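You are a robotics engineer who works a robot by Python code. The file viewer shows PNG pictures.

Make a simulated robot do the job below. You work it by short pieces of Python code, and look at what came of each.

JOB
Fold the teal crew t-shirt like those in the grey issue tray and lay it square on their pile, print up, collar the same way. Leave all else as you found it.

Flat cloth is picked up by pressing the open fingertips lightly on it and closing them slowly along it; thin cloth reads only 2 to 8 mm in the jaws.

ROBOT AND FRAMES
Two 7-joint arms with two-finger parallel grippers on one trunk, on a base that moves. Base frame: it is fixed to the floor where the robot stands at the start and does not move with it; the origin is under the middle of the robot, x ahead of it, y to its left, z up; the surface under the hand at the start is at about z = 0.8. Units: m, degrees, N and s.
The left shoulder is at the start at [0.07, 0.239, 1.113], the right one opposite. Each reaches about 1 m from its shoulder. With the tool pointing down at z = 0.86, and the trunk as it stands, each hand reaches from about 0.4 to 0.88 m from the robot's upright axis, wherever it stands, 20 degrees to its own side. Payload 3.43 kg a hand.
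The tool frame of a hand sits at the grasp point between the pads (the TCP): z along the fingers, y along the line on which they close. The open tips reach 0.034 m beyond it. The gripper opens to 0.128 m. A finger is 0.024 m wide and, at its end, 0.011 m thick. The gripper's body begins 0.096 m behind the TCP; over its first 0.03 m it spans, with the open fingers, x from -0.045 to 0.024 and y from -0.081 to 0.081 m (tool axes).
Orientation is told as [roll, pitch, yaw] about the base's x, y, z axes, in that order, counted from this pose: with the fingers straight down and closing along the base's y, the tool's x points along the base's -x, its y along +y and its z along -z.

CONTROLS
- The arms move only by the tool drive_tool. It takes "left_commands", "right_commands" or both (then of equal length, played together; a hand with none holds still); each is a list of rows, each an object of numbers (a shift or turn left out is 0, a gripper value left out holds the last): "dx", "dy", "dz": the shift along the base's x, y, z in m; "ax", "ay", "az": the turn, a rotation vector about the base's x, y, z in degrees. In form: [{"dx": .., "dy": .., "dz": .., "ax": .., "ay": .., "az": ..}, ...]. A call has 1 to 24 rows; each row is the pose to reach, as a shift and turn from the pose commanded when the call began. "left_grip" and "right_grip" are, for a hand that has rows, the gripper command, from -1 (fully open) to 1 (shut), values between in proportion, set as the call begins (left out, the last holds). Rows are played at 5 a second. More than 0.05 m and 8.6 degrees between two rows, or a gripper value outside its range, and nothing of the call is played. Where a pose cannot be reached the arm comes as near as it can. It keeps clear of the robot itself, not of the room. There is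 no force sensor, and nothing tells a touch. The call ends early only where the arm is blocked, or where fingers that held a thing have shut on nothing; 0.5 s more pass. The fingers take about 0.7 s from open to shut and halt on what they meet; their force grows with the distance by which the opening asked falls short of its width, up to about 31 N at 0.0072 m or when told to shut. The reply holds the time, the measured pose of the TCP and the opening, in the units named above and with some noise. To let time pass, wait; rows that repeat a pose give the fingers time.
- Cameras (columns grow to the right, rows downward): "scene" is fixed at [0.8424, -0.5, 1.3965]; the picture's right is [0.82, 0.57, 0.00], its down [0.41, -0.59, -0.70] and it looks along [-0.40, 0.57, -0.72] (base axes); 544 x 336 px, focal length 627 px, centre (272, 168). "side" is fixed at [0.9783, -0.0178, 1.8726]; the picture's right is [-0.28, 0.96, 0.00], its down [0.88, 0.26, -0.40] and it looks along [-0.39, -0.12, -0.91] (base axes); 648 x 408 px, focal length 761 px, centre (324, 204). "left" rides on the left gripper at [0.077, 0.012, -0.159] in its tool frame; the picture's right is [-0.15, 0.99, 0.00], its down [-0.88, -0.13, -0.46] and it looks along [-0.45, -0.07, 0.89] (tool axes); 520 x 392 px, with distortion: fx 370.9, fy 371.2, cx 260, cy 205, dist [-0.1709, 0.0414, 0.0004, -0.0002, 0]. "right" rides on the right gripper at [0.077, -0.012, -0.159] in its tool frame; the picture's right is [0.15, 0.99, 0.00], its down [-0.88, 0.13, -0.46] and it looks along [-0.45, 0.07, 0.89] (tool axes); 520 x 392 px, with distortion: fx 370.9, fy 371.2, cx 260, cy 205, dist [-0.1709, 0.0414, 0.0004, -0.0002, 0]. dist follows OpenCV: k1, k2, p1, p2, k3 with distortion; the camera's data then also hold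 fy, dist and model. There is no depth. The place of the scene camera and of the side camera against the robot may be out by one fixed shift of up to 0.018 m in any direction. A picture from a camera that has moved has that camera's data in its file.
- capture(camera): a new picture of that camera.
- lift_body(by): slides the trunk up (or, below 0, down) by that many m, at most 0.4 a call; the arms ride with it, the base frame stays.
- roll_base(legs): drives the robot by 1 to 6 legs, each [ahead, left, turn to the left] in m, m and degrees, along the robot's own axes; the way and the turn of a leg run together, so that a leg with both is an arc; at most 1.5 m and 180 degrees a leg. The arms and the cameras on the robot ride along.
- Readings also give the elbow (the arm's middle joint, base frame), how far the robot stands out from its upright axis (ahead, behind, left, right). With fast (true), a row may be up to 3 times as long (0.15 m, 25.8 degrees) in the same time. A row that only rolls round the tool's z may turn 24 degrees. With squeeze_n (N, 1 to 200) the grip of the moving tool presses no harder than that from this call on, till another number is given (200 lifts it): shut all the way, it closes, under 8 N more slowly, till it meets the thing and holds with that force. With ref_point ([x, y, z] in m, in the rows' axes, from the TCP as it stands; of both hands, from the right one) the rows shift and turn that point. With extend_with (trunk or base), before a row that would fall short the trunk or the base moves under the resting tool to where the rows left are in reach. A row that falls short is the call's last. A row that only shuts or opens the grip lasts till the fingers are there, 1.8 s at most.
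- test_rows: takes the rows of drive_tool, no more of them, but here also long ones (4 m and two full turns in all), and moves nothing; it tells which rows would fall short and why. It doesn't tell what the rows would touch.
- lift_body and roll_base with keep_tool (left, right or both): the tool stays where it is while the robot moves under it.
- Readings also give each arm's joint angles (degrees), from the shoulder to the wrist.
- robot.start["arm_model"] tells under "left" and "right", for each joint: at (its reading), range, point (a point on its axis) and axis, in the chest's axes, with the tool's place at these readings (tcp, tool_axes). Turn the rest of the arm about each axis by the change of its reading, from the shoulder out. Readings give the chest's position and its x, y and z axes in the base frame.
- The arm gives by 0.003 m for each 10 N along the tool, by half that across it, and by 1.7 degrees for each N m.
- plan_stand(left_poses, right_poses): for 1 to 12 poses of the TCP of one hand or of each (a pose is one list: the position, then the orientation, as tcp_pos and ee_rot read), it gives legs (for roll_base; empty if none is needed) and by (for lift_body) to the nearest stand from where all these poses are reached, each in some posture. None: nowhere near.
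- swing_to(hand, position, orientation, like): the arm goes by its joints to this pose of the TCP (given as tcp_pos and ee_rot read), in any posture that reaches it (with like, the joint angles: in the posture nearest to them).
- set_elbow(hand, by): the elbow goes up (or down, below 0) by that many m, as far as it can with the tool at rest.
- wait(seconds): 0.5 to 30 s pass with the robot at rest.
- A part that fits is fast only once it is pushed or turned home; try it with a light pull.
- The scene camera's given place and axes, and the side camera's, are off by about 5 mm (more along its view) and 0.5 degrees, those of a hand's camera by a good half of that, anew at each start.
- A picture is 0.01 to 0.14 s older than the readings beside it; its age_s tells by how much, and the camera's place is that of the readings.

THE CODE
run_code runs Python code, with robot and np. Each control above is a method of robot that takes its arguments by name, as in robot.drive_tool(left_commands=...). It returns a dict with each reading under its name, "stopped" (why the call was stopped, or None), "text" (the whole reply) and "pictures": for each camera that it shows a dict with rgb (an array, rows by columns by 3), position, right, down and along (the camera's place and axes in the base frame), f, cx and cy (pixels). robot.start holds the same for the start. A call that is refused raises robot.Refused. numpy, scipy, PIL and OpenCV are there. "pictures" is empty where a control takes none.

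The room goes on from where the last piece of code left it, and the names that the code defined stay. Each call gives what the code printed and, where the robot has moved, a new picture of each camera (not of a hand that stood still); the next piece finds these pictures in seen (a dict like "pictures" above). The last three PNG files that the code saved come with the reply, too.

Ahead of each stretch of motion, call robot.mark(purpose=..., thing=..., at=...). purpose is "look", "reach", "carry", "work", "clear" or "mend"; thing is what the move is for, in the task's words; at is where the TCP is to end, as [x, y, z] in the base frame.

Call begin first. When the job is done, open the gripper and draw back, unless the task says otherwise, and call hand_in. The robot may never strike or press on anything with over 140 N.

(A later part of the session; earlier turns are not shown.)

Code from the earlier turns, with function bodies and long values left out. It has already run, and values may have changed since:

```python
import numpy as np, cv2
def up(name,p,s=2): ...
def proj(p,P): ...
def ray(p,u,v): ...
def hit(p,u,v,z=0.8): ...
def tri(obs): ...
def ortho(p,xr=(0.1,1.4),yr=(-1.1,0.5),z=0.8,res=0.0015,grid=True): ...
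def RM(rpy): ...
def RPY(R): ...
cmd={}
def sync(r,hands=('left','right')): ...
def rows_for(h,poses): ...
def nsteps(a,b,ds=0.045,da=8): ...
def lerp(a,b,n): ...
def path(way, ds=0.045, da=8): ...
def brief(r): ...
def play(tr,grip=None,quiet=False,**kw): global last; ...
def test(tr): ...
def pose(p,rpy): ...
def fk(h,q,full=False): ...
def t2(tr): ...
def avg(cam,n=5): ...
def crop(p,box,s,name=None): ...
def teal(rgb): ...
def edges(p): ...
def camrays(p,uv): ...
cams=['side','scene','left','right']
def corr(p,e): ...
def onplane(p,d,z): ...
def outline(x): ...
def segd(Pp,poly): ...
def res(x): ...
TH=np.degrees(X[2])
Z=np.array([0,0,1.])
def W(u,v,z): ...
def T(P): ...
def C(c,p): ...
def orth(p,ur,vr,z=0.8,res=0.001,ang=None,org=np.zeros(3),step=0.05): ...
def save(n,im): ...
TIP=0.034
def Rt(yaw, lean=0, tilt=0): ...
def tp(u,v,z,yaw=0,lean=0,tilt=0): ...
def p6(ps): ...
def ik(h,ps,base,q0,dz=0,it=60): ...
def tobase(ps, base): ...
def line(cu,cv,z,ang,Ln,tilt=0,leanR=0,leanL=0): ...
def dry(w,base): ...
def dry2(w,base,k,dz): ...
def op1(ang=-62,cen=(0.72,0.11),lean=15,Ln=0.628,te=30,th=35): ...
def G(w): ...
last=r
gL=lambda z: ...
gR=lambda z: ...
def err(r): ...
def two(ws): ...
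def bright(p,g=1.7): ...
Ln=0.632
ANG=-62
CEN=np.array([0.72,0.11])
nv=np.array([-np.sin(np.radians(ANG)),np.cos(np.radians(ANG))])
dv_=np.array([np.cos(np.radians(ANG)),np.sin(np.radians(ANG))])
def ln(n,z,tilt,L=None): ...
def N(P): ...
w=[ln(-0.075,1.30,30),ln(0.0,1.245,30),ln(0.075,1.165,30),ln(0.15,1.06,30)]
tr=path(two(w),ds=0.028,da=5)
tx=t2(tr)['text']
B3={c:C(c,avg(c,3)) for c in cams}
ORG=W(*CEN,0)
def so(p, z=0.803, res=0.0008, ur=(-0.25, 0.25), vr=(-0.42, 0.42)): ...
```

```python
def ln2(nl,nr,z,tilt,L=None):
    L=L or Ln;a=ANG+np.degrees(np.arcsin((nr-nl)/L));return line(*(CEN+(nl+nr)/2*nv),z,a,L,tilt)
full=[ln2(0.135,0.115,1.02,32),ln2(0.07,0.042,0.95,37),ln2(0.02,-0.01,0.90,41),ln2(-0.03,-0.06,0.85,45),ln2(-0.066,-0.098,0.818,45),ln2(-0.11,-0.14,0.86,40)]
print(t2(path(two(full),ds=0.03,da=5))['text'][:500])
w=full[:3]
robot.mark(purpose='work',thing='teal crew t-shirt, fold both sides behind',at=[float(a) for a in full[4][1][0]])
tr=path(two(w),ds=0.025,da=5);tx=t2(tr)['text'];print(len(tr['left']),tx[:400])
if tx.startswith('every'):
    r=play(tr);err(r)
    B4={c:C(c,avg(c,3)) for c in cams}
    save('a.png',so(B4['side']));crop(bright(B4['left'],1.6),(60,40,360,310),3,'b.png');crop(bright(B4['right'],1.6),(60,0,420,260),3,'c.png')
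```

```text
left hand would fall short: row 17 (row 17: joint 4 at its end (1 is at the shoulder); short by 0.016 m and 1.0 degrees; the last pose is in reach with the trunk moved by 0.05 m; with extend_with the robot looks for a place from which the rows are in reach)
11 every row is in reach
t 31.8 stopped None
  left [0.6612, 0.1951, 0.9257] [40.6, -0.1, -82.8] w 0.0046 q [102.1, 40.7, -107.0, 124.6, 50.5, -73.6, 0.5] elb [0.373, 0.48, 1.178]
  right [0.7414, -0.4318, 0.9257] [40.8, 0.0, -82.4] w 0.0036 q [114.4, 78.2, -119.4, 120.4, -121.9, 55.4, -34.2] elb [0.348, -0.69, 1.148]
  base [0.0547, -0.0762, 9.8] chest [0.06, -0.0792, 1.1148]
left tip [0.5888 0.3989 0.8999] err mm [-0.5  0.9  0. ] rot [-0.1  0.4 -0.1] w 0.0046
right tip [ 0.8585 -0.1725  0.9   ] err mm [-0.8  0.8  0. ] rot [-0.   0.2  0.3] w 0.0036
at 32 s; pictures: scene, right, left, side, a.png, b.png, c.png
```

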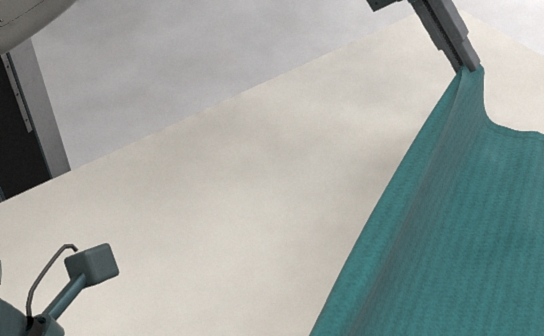

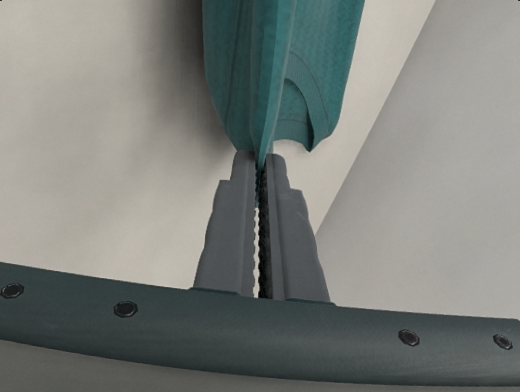

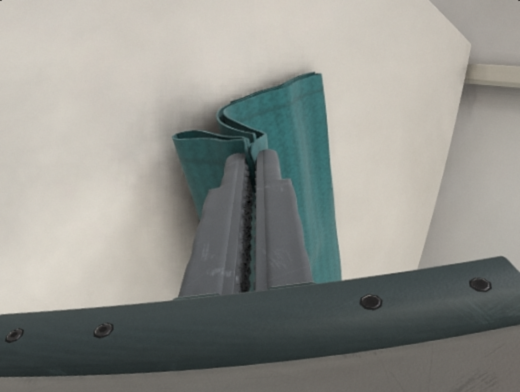

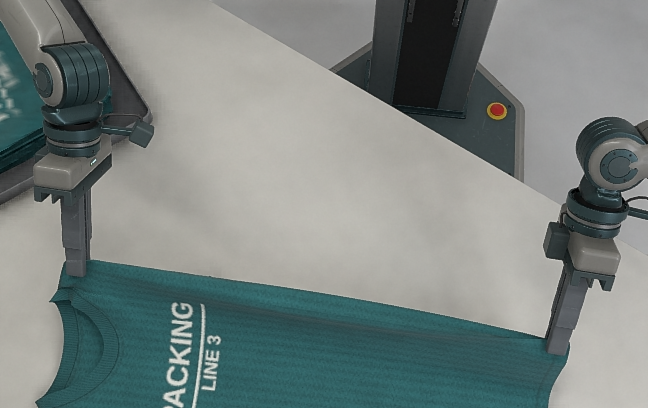

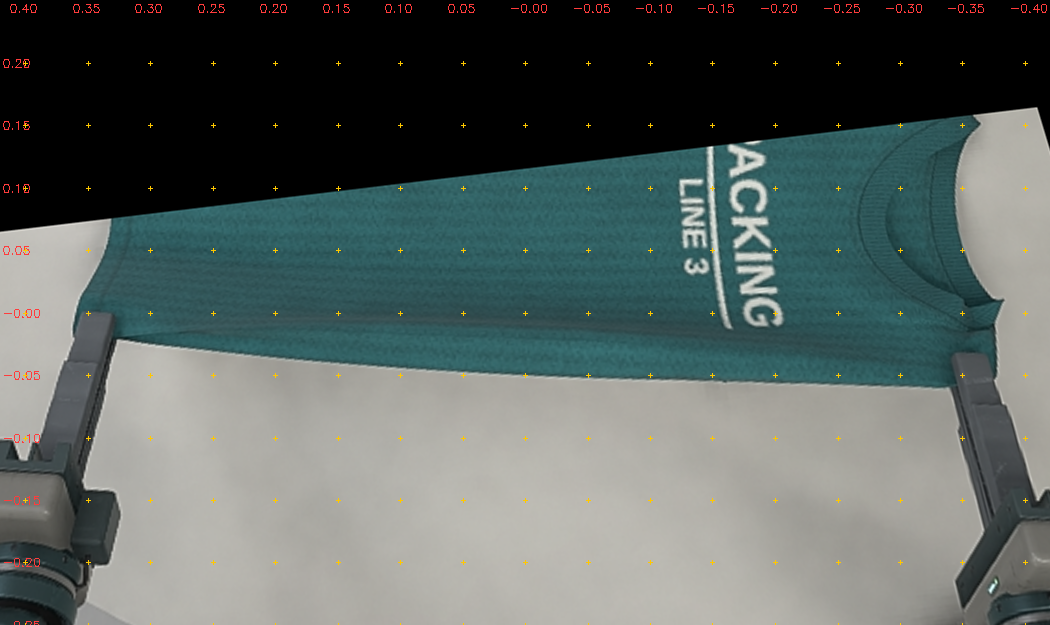

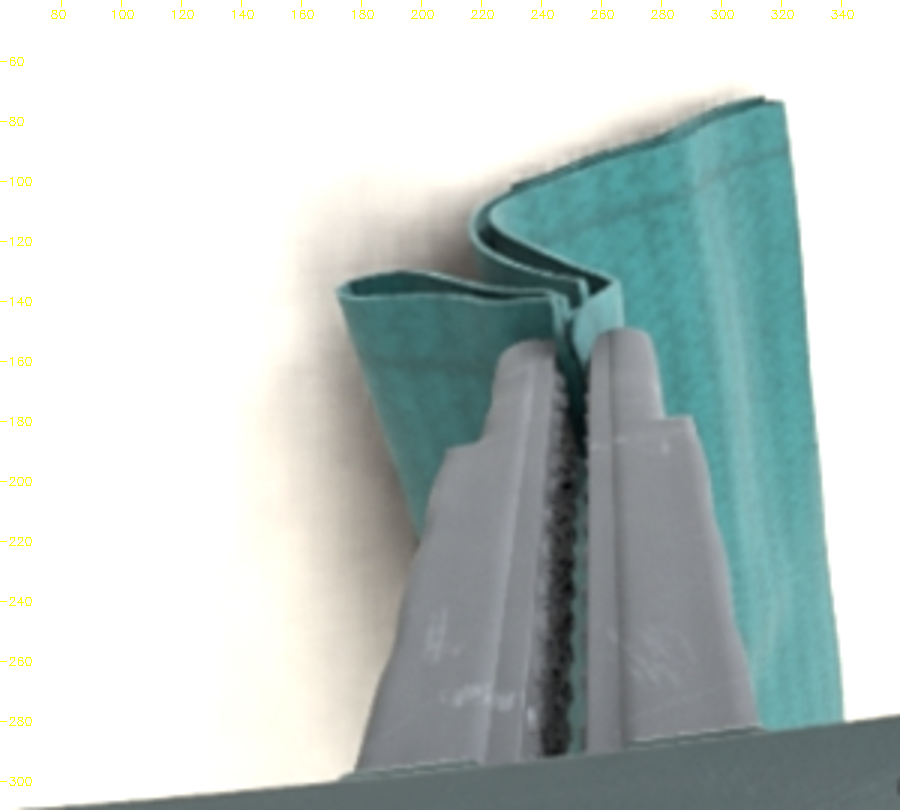

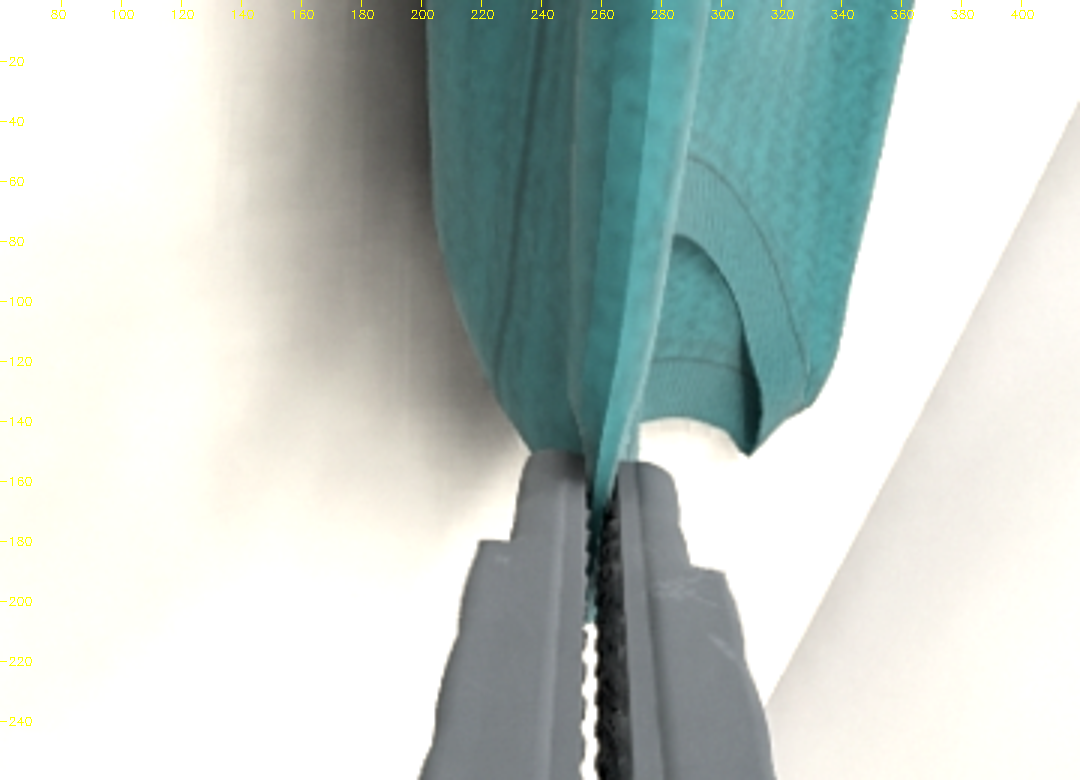

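```python
save('b.png',so(B4['left'],z=0.81,ur=(-0.1,0.3),res=0.0007));save('c.png',so(B4['right'],z=0.812,ur=(-0.1,0.3),res=0.0007))
print('collar tip',[N(tri([(B4['side'],35.5,402),(B4['right'],309,151)])[0])],tri([(B4['side'],35.5,402),(B4['right'],309,151)])[1])
for z in(0.805,0.815,0.825):
    print(z,'hem fold',N(hit(B4['left'],321,73,z)),N(hit(B4['left'],340,280,z)),'collar fold',N(hit(B4['right'],338,118,z)),N(hit(B4['right'],364,2,z)),'Lcorner',N(hit(B4['left'],230,101,z)))
# hem profile: intersect with the vertical plane of the hem
def onhem(p,u,v,s=-0.333):
    d=ray(p,u,v);D=W(*dv_,0);o=p['position'];t=(s-(o-ORG)@D)/(d@D);return N(o+t*d)
print([onhem(B4['left'],*q) for q in[(173,137),(192,131),(217,116),(230,102),(265,135),(321,73)]])
```

```text
collar tip [array([0.363, 0.152, 0.802])] [array([ 0.1, -0. ]), array([0. , 0.1])]
0.805 hem fold [-0.329  0.191  0.805] [-0.063  0.187  0.805] collar fold [0.329 0.187 0.805] [0.209 0.193 0.805] Lcorner [-0.334  0.078  0.805]
0.815 hem fold [-0.332  0.18   0.815] [-0.077  0.176  0.815] collar fold [0.325 0.173 0.815] [0.21  0.179 0.815] Lcorner [-0.337  0.071  0.815]
0.825 hem fold [-0.335  0.169  0.825] [-0.09   0.164  0.825] collar fold [0.32  0.159 0.825] [0.211 0.164 0.825] Lcorner [-0.339  0.064  0.825]
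[array([-0.333,  0.007,  0.834]), array([-0.333,  0.02 ,  0.838]), array([-0.333,  0.048,  0.827]), array([-0.333,  0.078,  0.804]), array([-0.333,  0.033,  0.898]), array([-0.333,  0.176,  0.819])]
at 32 s; pictures: b.png, c.png
```

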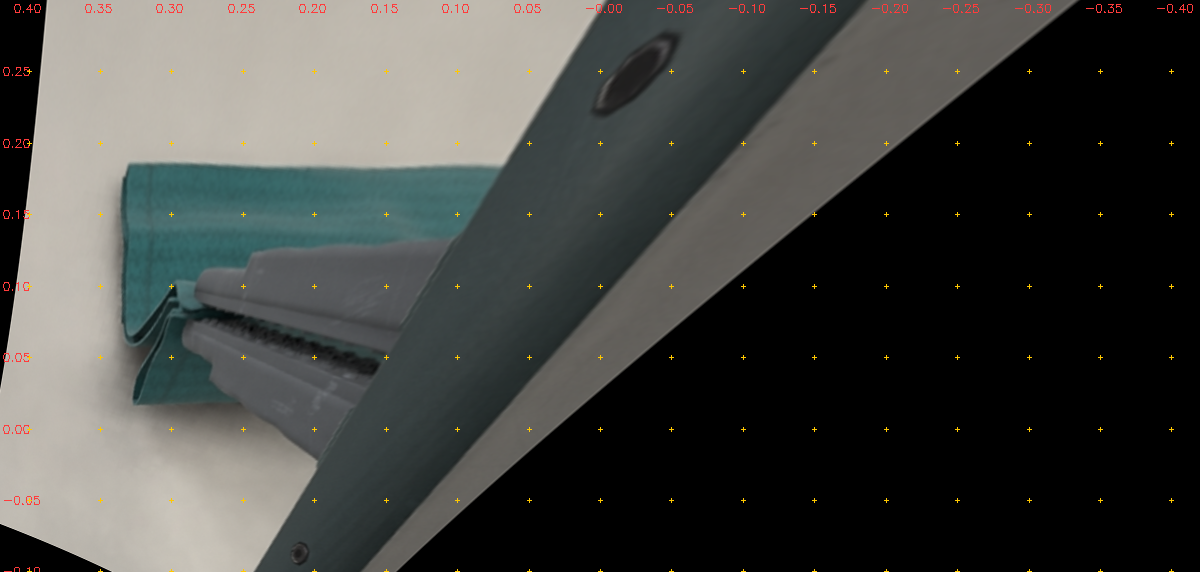

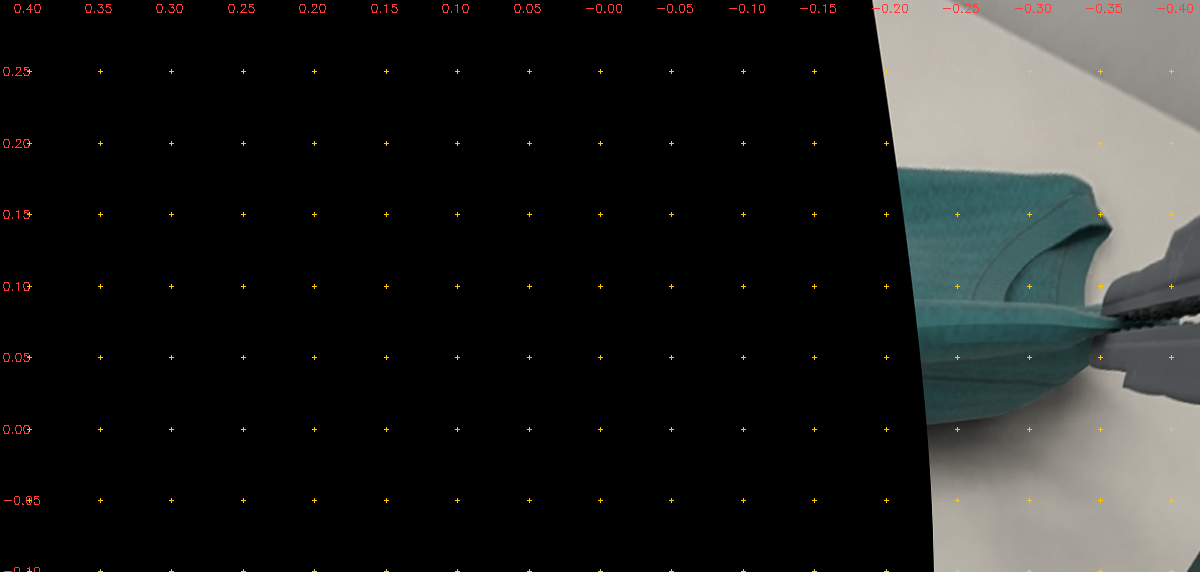

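```python
def ln3(nl,zl,nr,zr,tilt,L=None):
    a,b=ln2(nl,nr,zl,tilt,L);return a,(b[0]+(zr-zl)*Z,b[1])
w=[ln3(0.01,0.885,-0.035,0.90,42),ln3(-0.004,0.868,-0.058,0.89,43),ln3(-0.04,0.843,-0.087,0.855,45),ln3(-0.068,0.820,-0.106,0.821,45)]
tr=path(two(w),ds=0.02,da=5);tx=t2(tr)['text'];print(len(tr['left']),tx[:400])
if tx.startswith('every'):
    r=play(tr);err(r)
    B5={c:C(c,avg(c,3)) for c in cams}
    save('a.png',so(B5['side'],z=0.81));save('b.png',so(B5['left'],z=0.812,ur=(-0.15,0.3),res=0.0007));save('c.png',so(B5['right'],z=0.812,ur=(-0.15,0.3),res=0.0007))
```

```text
9 every row is in reach
t 35.3 stopped None
  left [0.5727, 0.1796, 0.844] [44.7, 0.1, -83.6] w 0.0046 q [91.0, 41.4, -112.2, 139.6, 28.9, -84.4, 14.7] elb [0.374, 0.485, 1.105]
  right [0.6448, -0.449, 0.845] [44.9, 0.1, -83.4] w 0.0036 q [103.7, 90.4, -123.0, 134.7, -146.9, 52.2, -20.8] elb [0.268, -0.72, 1.1]
  base [0.0547, -0.0761, 9.8] chest [0.0593, -0.0793, 1.1117]
left tip [0.5112 0.3574 0.8198] err mm [-0.6  0.9 -0. ] rot [ 0.1  0.3 -0.2] w 0.0046
right tip [ 0.7737 -0.2182  0.8209] err mm [-0.8  0.  -0. ] rot [0.1 0.1 0. ] w 0.0036
at 35 s; pictures: scene, right, left, side, a.png, b.png, c.png
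```

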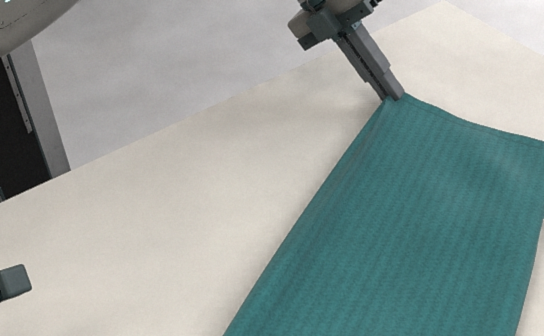

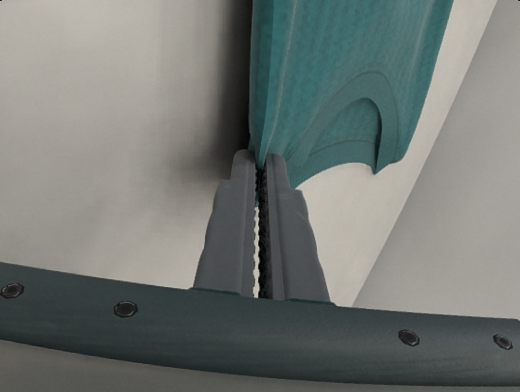

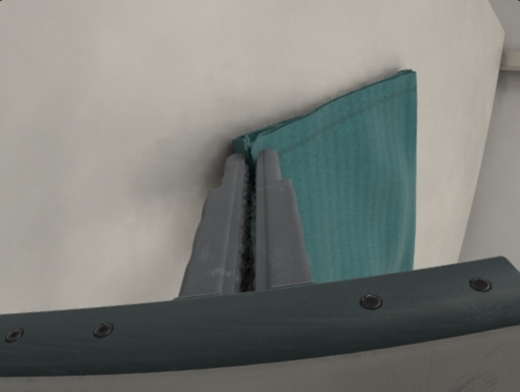

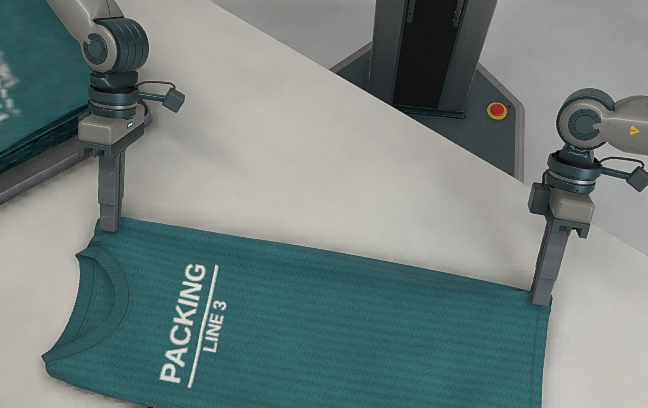

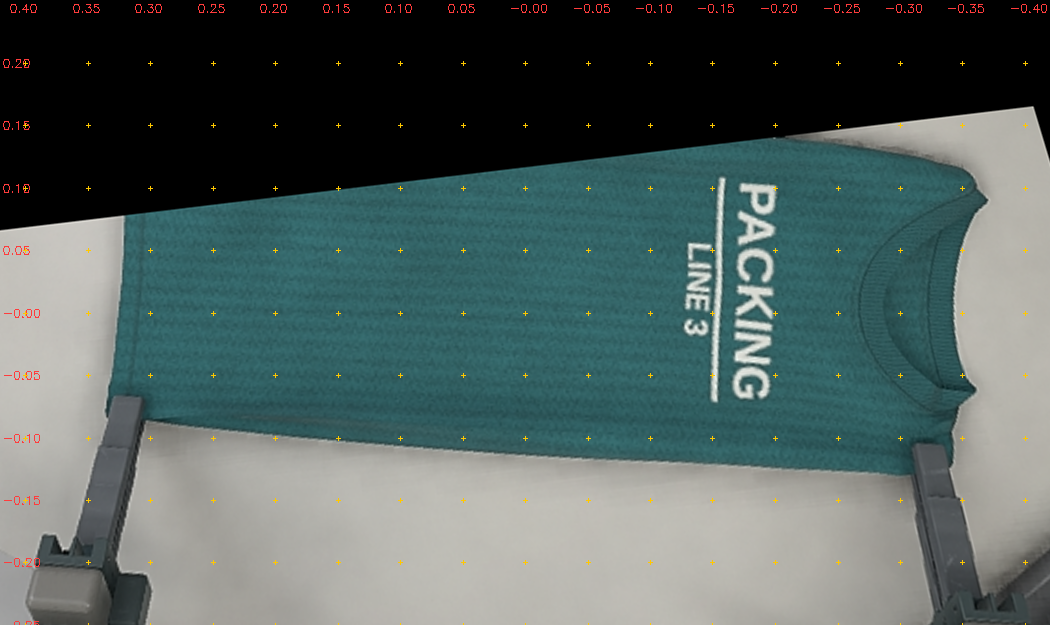

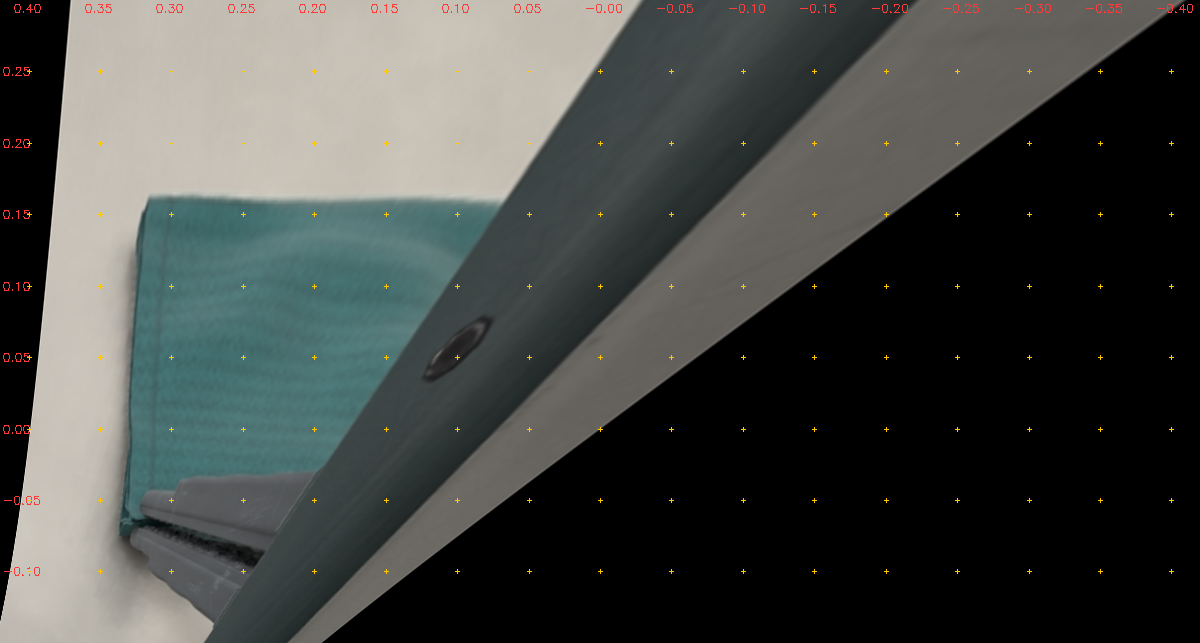

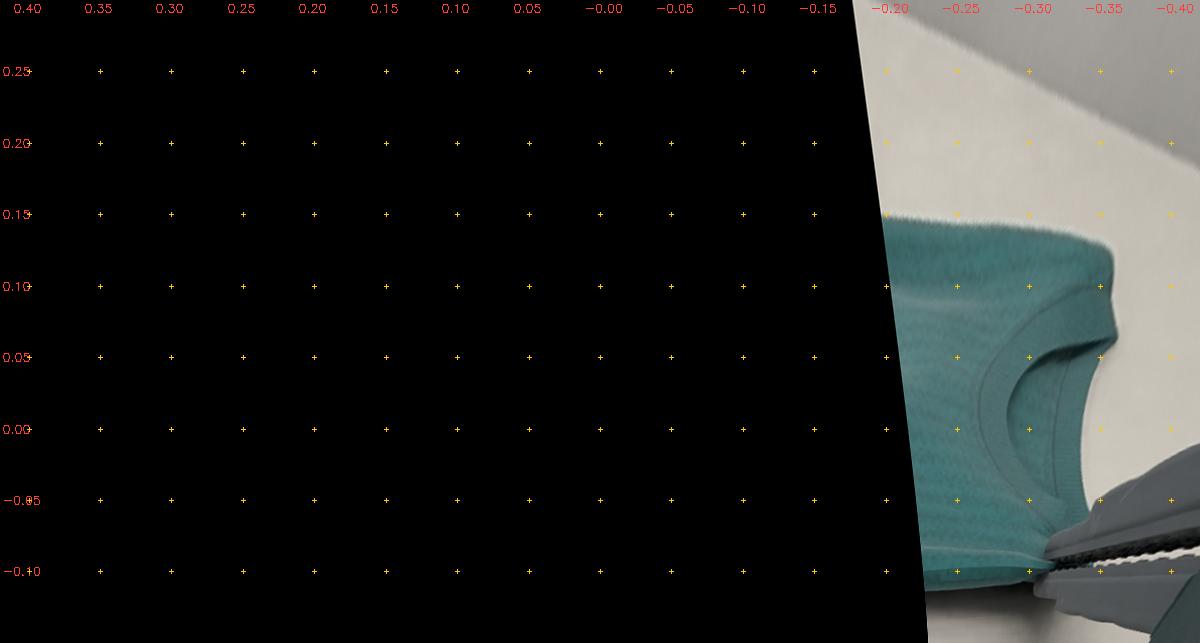

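```python
def sp(s,n,z,yaw,lean=0,tilt=0): return tp(*(CEN+s*dv_+n*nv),z,yaw,lean,tilt)
def shift(ps,dn,dz,tilt,ds=0):
    tip=ps[0]+TIP*ps[1][:,2];t=T(tip);return tp(*(t[:2]+dn*nv+ds*dv_),t[2]+dz,ANG-3.4,0,tilt)
L0,R0_=cmd['left'],cmd['right']
rel={'left':[shift(L0,-0.012,0.008,45),shift(L0,-0.035,0.03,40),shift(L0,-0.03,0.08,25)],'right':[shift(R0_,-0.012,0.008,45),shift(R0_,-0.035,0.03,40),shift(R0_,-0.03,0.08,25)]}
for yl,yr in[(-155,-155),(-155,25),(25,25)]:
    ww={'left':rel['left']+[sp(-0.15,0.03,0.93,(yl-65)/2),sp(0.015,0.128,0.88,yl),sp(0.015,0.128,0.81,yl),sp(0.015,0.128,1.2,yl)],
        'right':rel['right']+[sp(0.15,-0.11,0.93,(yr-65)/2),sp(0.003,-0.095,0.88,yr),sp(0.003,-0.095,0.81,yr),sp(0.003,-0.095,1.2,yr)]}
    print(yl,yr,t2(ww)['text'][:700],'\n')
```

```text
-155 -155 left hand would fall short: row 5, 6, 7 (row 5: joint 2 at its end (1 is at the shoulder); short by 0.052 m and 12.0 degrees; no clear posture reaches the last pose from here; it does with the base 0.2 m ahead and 0.0 to the left and the trunk moved by 0.15; with extend_with the robot looks for a place from which the rows are in reach) 

-155 25 left hand would fall short: row 5, 6, 7 (row 5: joint 2 at its end (1 is at the shoulder); short by 0.052 m and 12.0 degrees; no clear posture reaches the last pose from here; it does with the base 0.2 m ahead and 0.0 to the left and the trunk moved by 0.15; with extend_with the robot looks for a place from which the rows are in reach) 

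25 25 left hand would fall short: row 5, 6, 7 (row 5: joint 2 at its end (1 is at the shoulder); short by 0.053 m and 12.0 degrees; no clear posture reaches the last pose from here; it does with the base 0.2 m ahead and 0.0 to the left and the trunk moved by 0.15; with extend_with the robot looks for a place from which the rows are in reach)
at 35 s; pictures: scene, side
```

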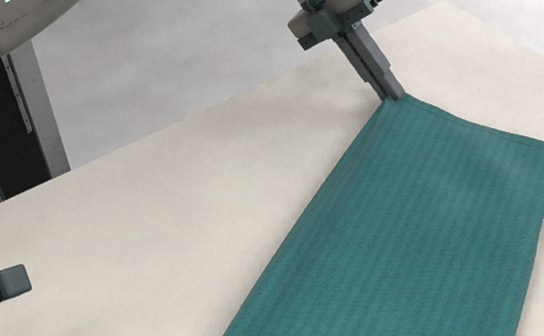

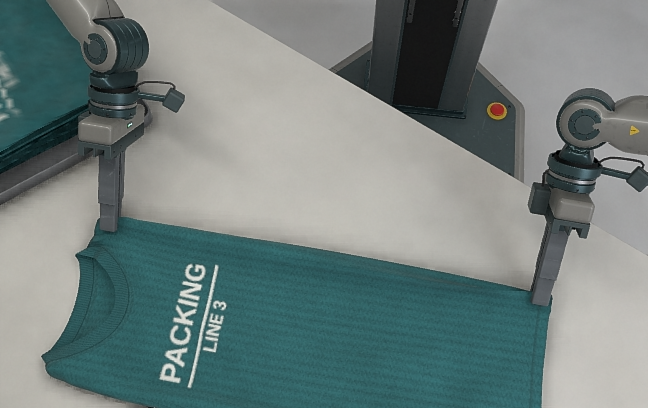

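```python
ww={'left':rel['left']+[sp(-0.19,0.03,0.95,-100)],'right':rel['right']+[sp(0.12,-0.12,0.95,-100)]}
t1={h:ww[h][:1] for h in ww}
tr=path(ww,ds=0.04,da=7);tx=t2(tr)['text'];print(len(tr['left']),tx[:400])
if tx.startswith('every'):
    robot.mark(purpose='clear',thing='teal crew t-shirt, let go of the side fold',at=[float(a) for a in ww['right'][-1][0]])
    first={h:[(cmd[h][0]+0.002*Z,cmd[h][1]),(cmd[h][0]+0.003*Z,cmd[h][1])] for h in ww}
    r=play({h:first[h]+tr[h] for h in ww},grip={'left':G(0.028),'right':G(0.028)});err(r)
    B6={c:C(c,avg(c,3)) for c in cams}
    save('a.png',so(B6['side'],z=0.808));save('b.png',so(B6['scene'],z=0.808))
```

```text
12 every row is in reach
t 39.6 stopped None
  left [0.7162, 0.0763, 0.9837] [0.1, 0.0, -118.0] w 0.0276 q [104.3, 14.9, -96.8, 76.6, 103.9, -90.1, -67.1] elb [0.474, 0.318, 1.213]
  right [0.6216, -0.2563, 0.9846] [-0.1, -0.2, -117.8] w 0.0276 q [115.7, 51.4, -106.0, 116.2, -74.1, 87.2, 10.0] elb [0.484, -0.566, 1.231]
  base [0.0547, -0.0762, 9.8] chest [0.0609, -0.0791, 1.1125]
left tip [0.6578 0.2934 0.9497] err mm [ 0.5  1.6 -0.3] rot [-0.  -0.1 -0. ] w 0.0276
right tip [ 0.6703 -0.0522  0.9506] err mm [-0.   0.2  0.6] rot [-0.1  0.2  0.2] w 0.0276
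at 40 s; pictures: scene, right, left, side, a.png, b.png
```

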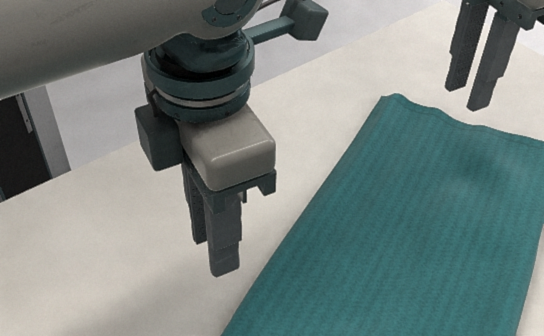

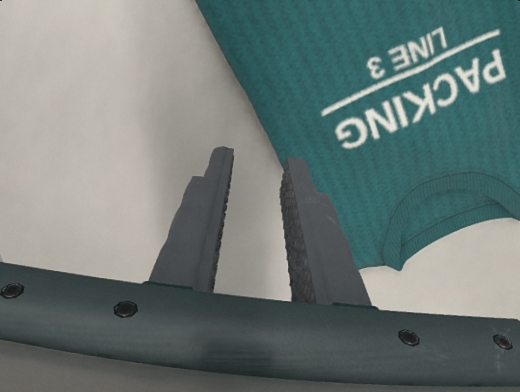

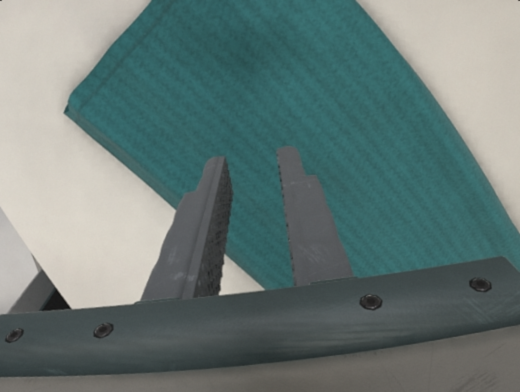

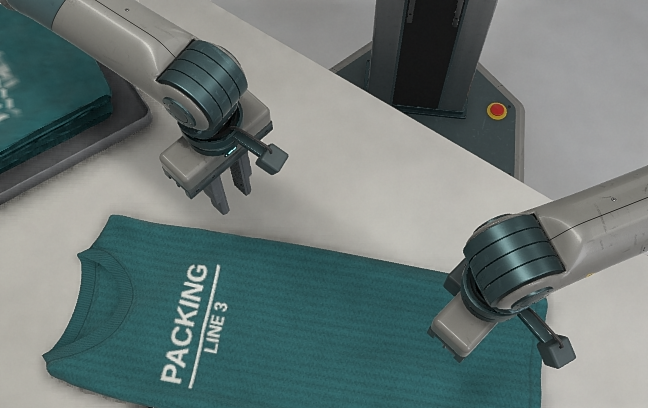

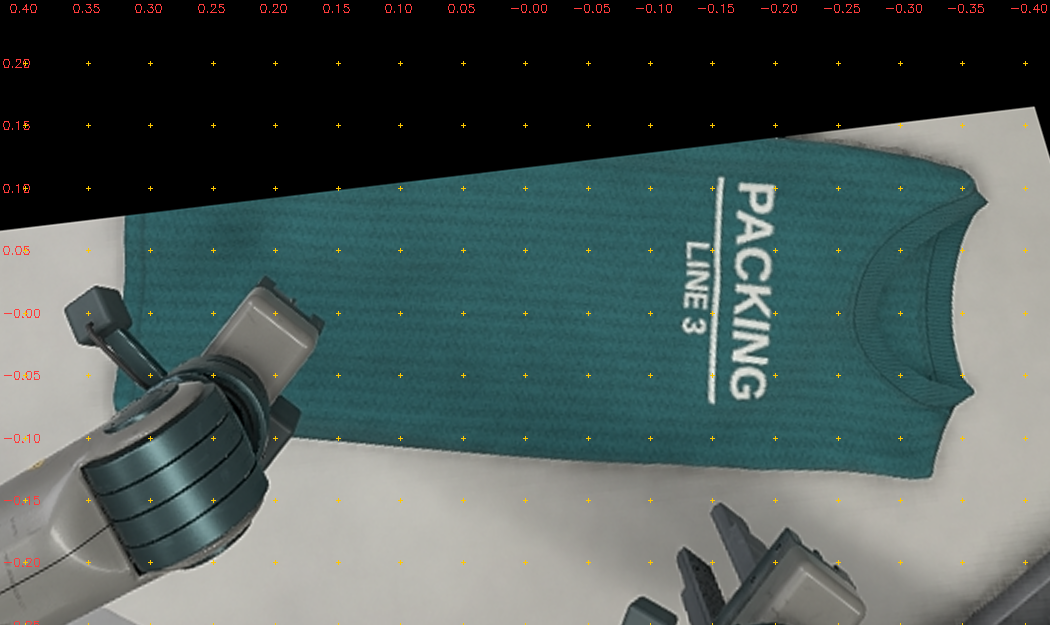

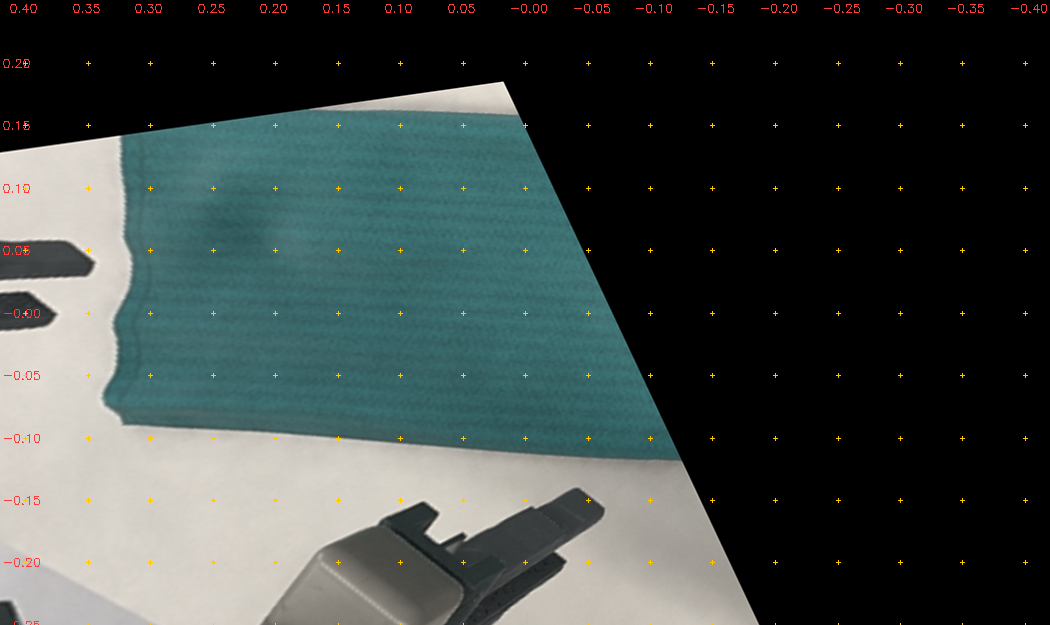

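```python
YW=ANG-3.3-90
pL=lambda z:sp(0.018,0.131,z,YW); pR=lambda z:sp(0.006,-0.089,z,YW)
PC=T([0.507,-0.732,0])[:2];PA=-39.7-TH
pa=np.array([np.cos(np.radians(PA)),np.sin(np.radians(PA))]);pb=np.array([-pa[1],pa[0]])
def pl(a,z,tilt,b=0,L=0.222,da=0): return line(*(PC+a*pa+b*pb),z,PA-90+da,L,tilt)
mid=CEN+0.012*dv_+0.021*nv
def bs(u,v,hd): b=W(u,v,0);return (b[0],b[1],hd+TH)
print('now',T([*last['robot x, y, heading'][:2],0]))
for b1 in[(0.12,-0.06,3),(0.12,-0.10,0),(0.14,-0.08,0),(0.11,-0.08,-5)]:
    for b2 in[(0.10,-0.30,-21.7)]:
        B_1,B_2=bs(*b1),bs(*b2)
        w1=[(pL(0.90),pR(0.90)),(pL(0.81),pR(0.81)),(pL(1.0),pR(1.0)),line(*(mid+[0.03,-0.08]),1.21,YW+30,0.222,20)]
        w2=[pl(0.2,1.2,38),pl(0.0,1.0,40),pl(-0.138,0.88,40),pl(-0.175,0.91,36),pl(-0.19,0.99,10)]
        tr={'left':[tobase(a,B_1) for a,b in w1]+[tobase(a,B_2) for a,b in w2],'right':[tobase(b,B_1) for a,b in w1]+[tobase(b,B_2) for a,b in w2]}
        print(b1,b2,t2(tr)['text'][:600],'\n')
```

```text
now [ 0.07553379 -0.05561633  0.        ]
(0.12, -0.06, 3) (0.1, -0.3, -21.7) left hand would fall short: row 7, 8, 9 (row 7: joint 4 at its end (1 is at the shoulder); short by 0.018 m and 0.0 degrees; another posture of the arm reaches the last pose; with extend_with the robot looks for a place from which the rows are in reach)
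right hand would fall short: row 7, 8, 9 (row 7: joint 4 at its end (1 is at the shoulder); short by 0.013 m and 0.0 degrees; another posture of the arm reaches the last pose; with extend_with the robot looks for a place from which the rows are in reach) 

(0.12, -0.1, 0) (0.1, -0.3, -21.7) left hand would fall short: row 7, 8, 9 (row 7: joint 4 at its end (1 is at the shoulder); short by 0.018 m and 0.0 degrees; another posture of the arm reaches the last pose; with extend_with the robot looks for a place from which the rows are in reach)
right hand would fall short: row 7, 8, 9 (row 7: joint 4 at its end (1 is at the shoulder); short by 0.013 m and 0.0 degrees; another posture of the arm reaches the last pose; with extend_with the robot looks for a place from which the rows are in reach) 

(0.14, -0.08, 0) (0.1, -0.3, -21.7) left hand would fall short: row 7, 8, 9 (row 7: joint 4 at its end (1 is at the shoulder); short by 0.018 m and 0.0 degrees; another posture of the arm reaches the last pose; with extend_with the robot looks for a place from which the rows are in reach)
right hand would fall short: row 7, 8, 9 (row 7: joint 4 at its end (1 is at the shoulder); short by 0.013 m and 0.0 degrees; another posture of the arm reaches the last pose; with extend_with the robot looks for a place from which the rows are in reach) 

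(0.11, -0.08, -5) (0.1, -0.3, -21.7) left hand would fall short: row 7, 8, 9 (row 7: joint 4 at its end (1 is at the shoulder); short by 0.018 m and 0.0 degrees; another posture of the arm reaches the last pose; with extend_with the robot looks for a place from which the rows are in reach)
right hand would fall short: row 7, 8, 9 (row 7: joint 4 at its end (1 is at the shoulder); short by 0.013 m and 0.0 degrees; another posture of the arm reaches the last pose; with extend_with the robot looks for a place from which the rows are in reach)
at 40 s; pictures: scene, side
```

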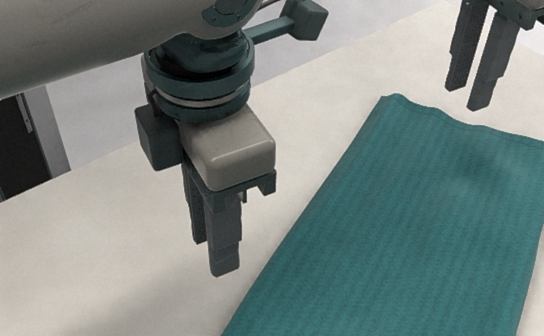

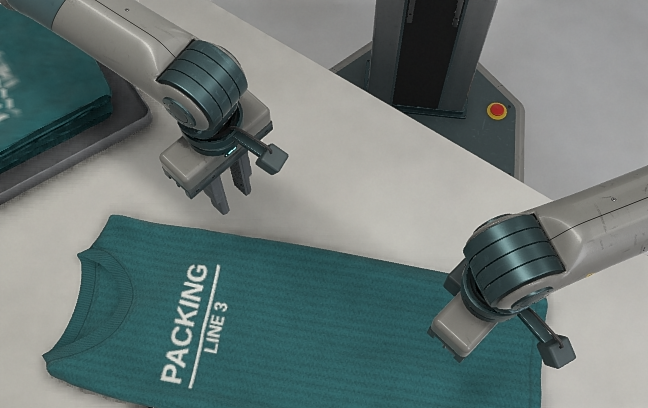

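```python
robot.mark(purpose='reach',thing='teal crew t-shirt, middle of the folded strip',at=[float(a) for a in pR(0.81)[0]])
r=robot.roll_base(legs=[[0.028,-0.032,-27.8]],keep_tool='both');last=r;brief(r);err(r);sync(r)
tr=path({'left':[pL(0.90),pL(0.86)],'right':[pR(0.90),pR(0.86)]},ds=0.04,da=7.5);tx=t2(tr)['text'];print(len(tr['left']),tx[:400])
if tx.startswith('every') and not r['stopped']:
    r=play(tr,grip={'left':G(0.066),'right':G(0.066)});err(r)
    B7={c:C(c,avg(c,3)) for c in cams}
    save('a.png',so(B7['left'],z=0.81,ur=(-0.2,0.25),vr=(-0.25,0.25),res=0.0006));save('b.png',so(B7['right'],z=0.81,ur=(-0.25,0.1),vr=(-0.25,0.25),res=0.0006))
```

```text
t 44.1 stopped None
  left [0.716, 0.0799, 0.983] [0.2, -0.2, -118.0] w 0.0276 q [111.8, 61.2, -101.7, 109.3, 102.1, -93.3, -52.9] elb [0.54, 0.371, 1.194]
  right [0.6226, -0.2526, 0.9841] [0.0, -0.3, -118.1] w 0.0276 q [109.7, 12.2, -99.2, 96.2, -71.5, 83.5, 1.8] elb [0.441, -0.539, 1.251]
  base [0.0809, -0.1101, -17.7] chest [0.0867, -0.1114, 1.1125]
left tip [0.6566 0.2967 0.949 ] err mm [-0.8  5.  -1. ] rot [-0.3 -0.1 -0. ] w 0.0276
right tip [ 0.6701 -0.0485  0.9501] err mm [-0.2  4.   0.1] rot [-0.3  0.1 -0.1] w 0.0276
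10 every row is in reach
t 47.5 stopped None
  left [0.8498, -0.1143, 0.8945] [0.1, 0.0, -173.2] w 0.0655 q [96.8, 30.3, -99.4, 72.6, 97.2, -85.8, -114.0] elb [0.644, 0.159, 1.153]
  right [0.6318, -0.1403, 0.8938] [-0.2, 0.0, -173.2] w 0.0658 q [107.2, -3.4, -108.4, 89.4, -71.9, 71.4, 62.6] elb [0.483, -0.432, 1.229]
  base [0.0809, -0.1101, -17.7] chest [0.0873, -0.112, 1.1126]
left tip [0.8437 0.1533 0.8605] err mm [-0.5 -2.3  0.5] rot [-0.1 -0.   0.1] w 0.0655
right tip [0.6442 0.0615 0.8598] err mm [ 0.  -1.5 -0.2] rot [0.2 0.  0.1] w 0.0658
at 48 s; pictures: scene, right, left, side, a.png, b.png
```

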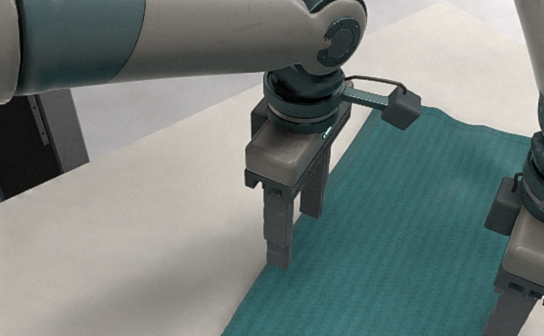

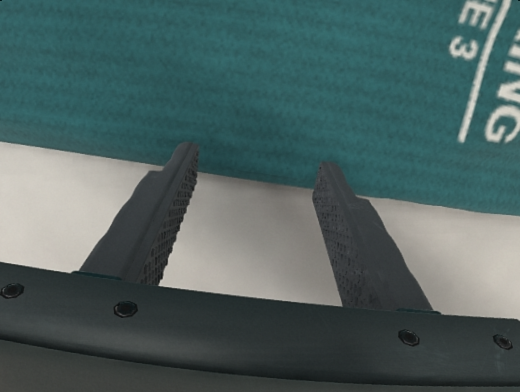

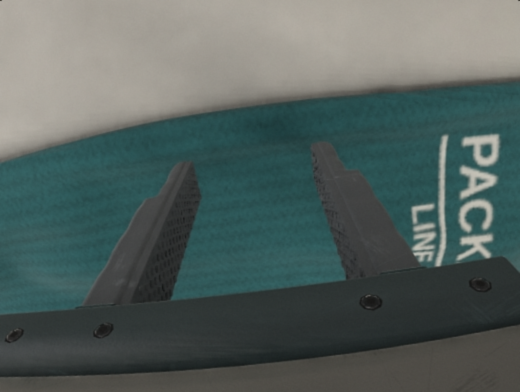

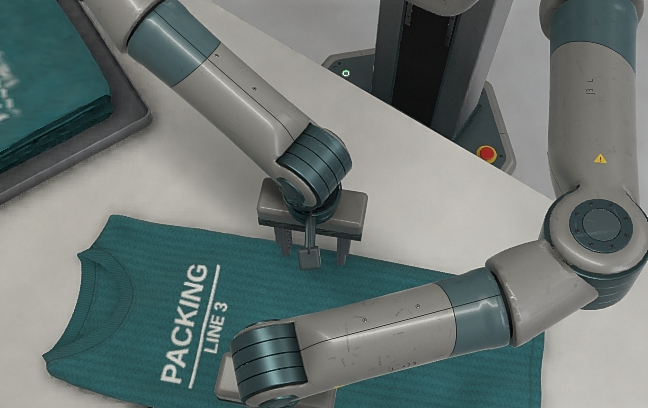

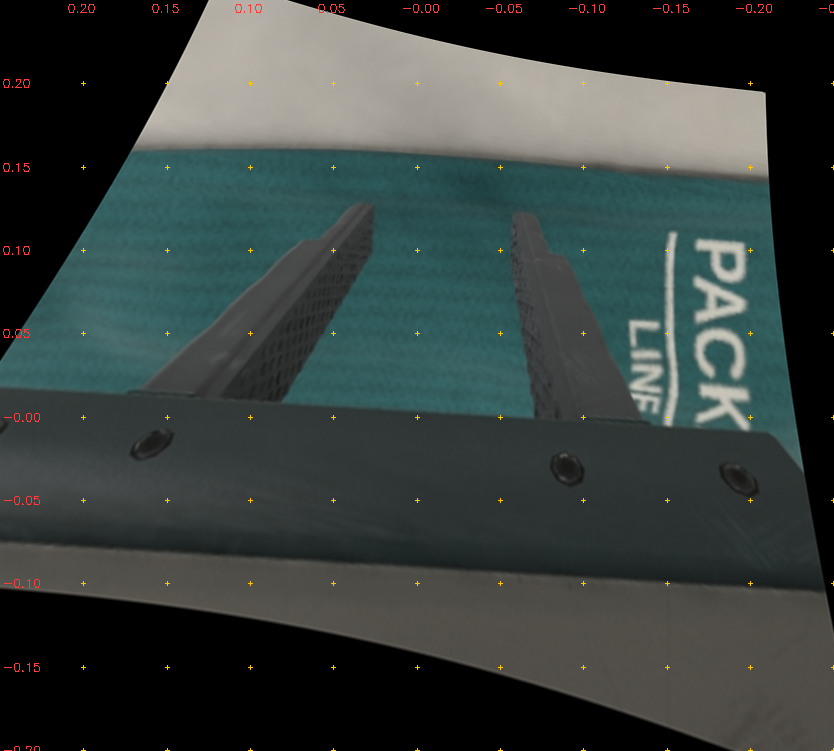

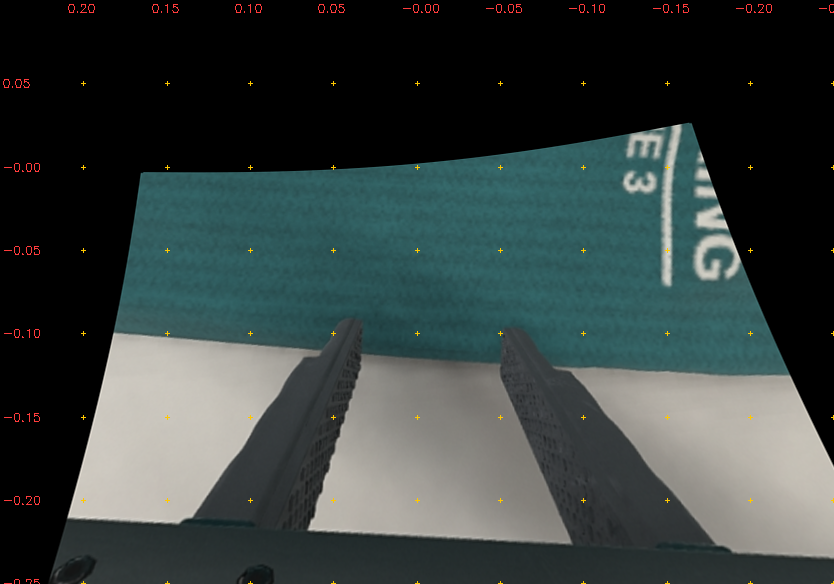

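```python
zt=0.8012
r=play({'left':[pL(0.83),pL(0.812),pL(zt)],'right':[pR(0.83),pR(0.812),pR(zt)]},quiet=True);err(r)
ez=[r[h+'_tcp_pos'][2]-cmd[h][0][2] for h in('left','right')]
if all(0.0018<e<0.006 for e in ez):
    robot.mark(purpose='work',thing='teal crew t-shirt, pinch the cross fold',at=[float(a) for a in pR(zt)[0]])
    for w in(0.053,0.040,0.027,0.015,0.0):
        r=play({'left':[pL(zt)],'right':[pR(zt)]},grip={'left':G(w),'right':G(w)},quiet=True)
        if r['stopped']:break
    err(r)
```

```text
left tip [0.843  0.1533 0.8049] err mm [-1.2 -2.2  3.7] rot [-0.2 -0.1  0.1] w 0.0655
right tip [0.6438 0.0615 0.8051] err mm [-0.5 -1.5  3.9] rot [ 0.1 -0.1  0.1] w 0.0658
left tip [0.8435 0.1524 0.8051] err mm [-0.5 -3.1  3.9] rot [-0.   0.2  0.1] w 0.0077
right tip [0.6435 0.0615 0.8052] err mm [-0.9 -1.6  4. ] rot [ 0.1 -0.4  0.2] w 0.0074
at 57 s; pictures: scene, right, left, side
```

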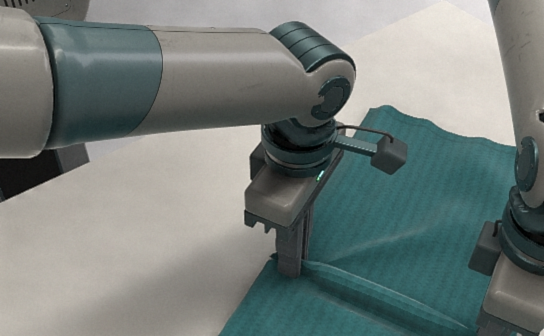

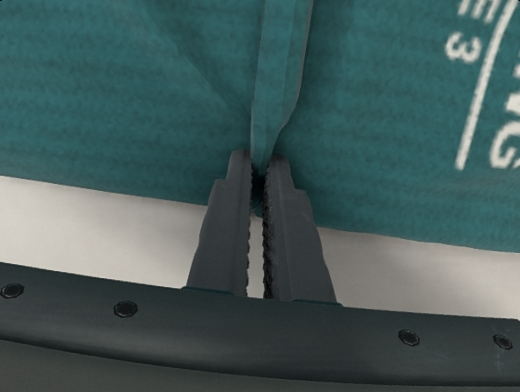

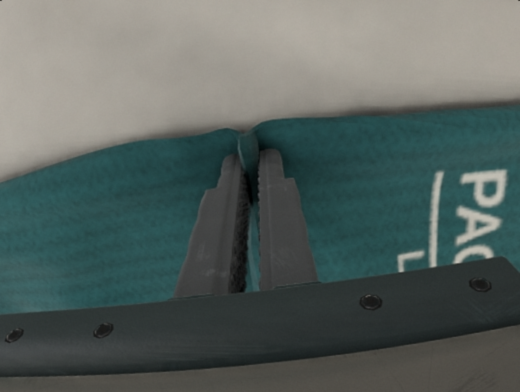

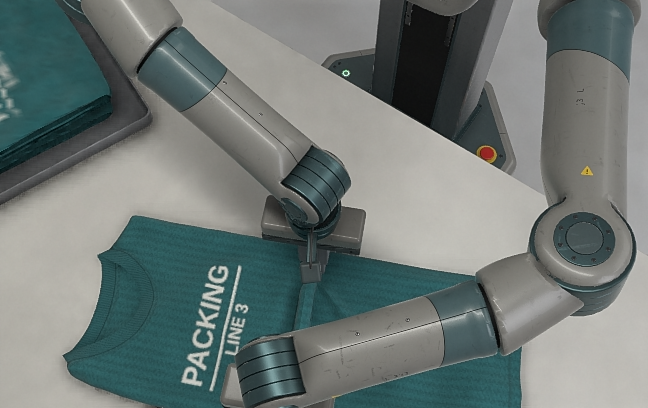

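```python
midp=(T(pL(0.8)[0])[:2]+T(pR(0.8)[0])[:2])/2
def cl(z,dyaw=0,tilt=0,off=(0,0),L=0.223): return line(*(midp+off),z,YW+dyaw,L,tilt)
print(T(cl(0.81)[0][0]),T(pL(0.81)[0]))
robot.mark(purpose='work',thing='teal crew t-shirt, fold in half by lifting the middle',at=[float(a) for a in cl(1.2)[1][0]])
tr=path(two([cl(0.825,L=0.221),cl(0.96)]),ds=0.028);r=play(tr,quiet=True);err(r)
B8={c:C(c,avg(c,3)) for c in cams}
crop(bright(B8['left'],1.8),(130,20,390,220),4,'a.png');crop(bright(B8['scene'],1.3),(150,60,544,336),3,'b.png')
```

```text
[0.84547422 0.15585571 0.844     ] [0.84411662 0.15560772 0.844     ]
left tip [0.8444 0.1539 0.9611] err mm [-0.9 -1.9  1.1] rot [-0.   0.3  0.1] w 0.0074
right tip [0.6425 0.0615 0.9606] err mm [-0.3 -1.1  0.6] rot [-0.1  0.1  0.1] w 0.0072
at 59 s; pictures: scene, right, left, side, a.png, b.png
```

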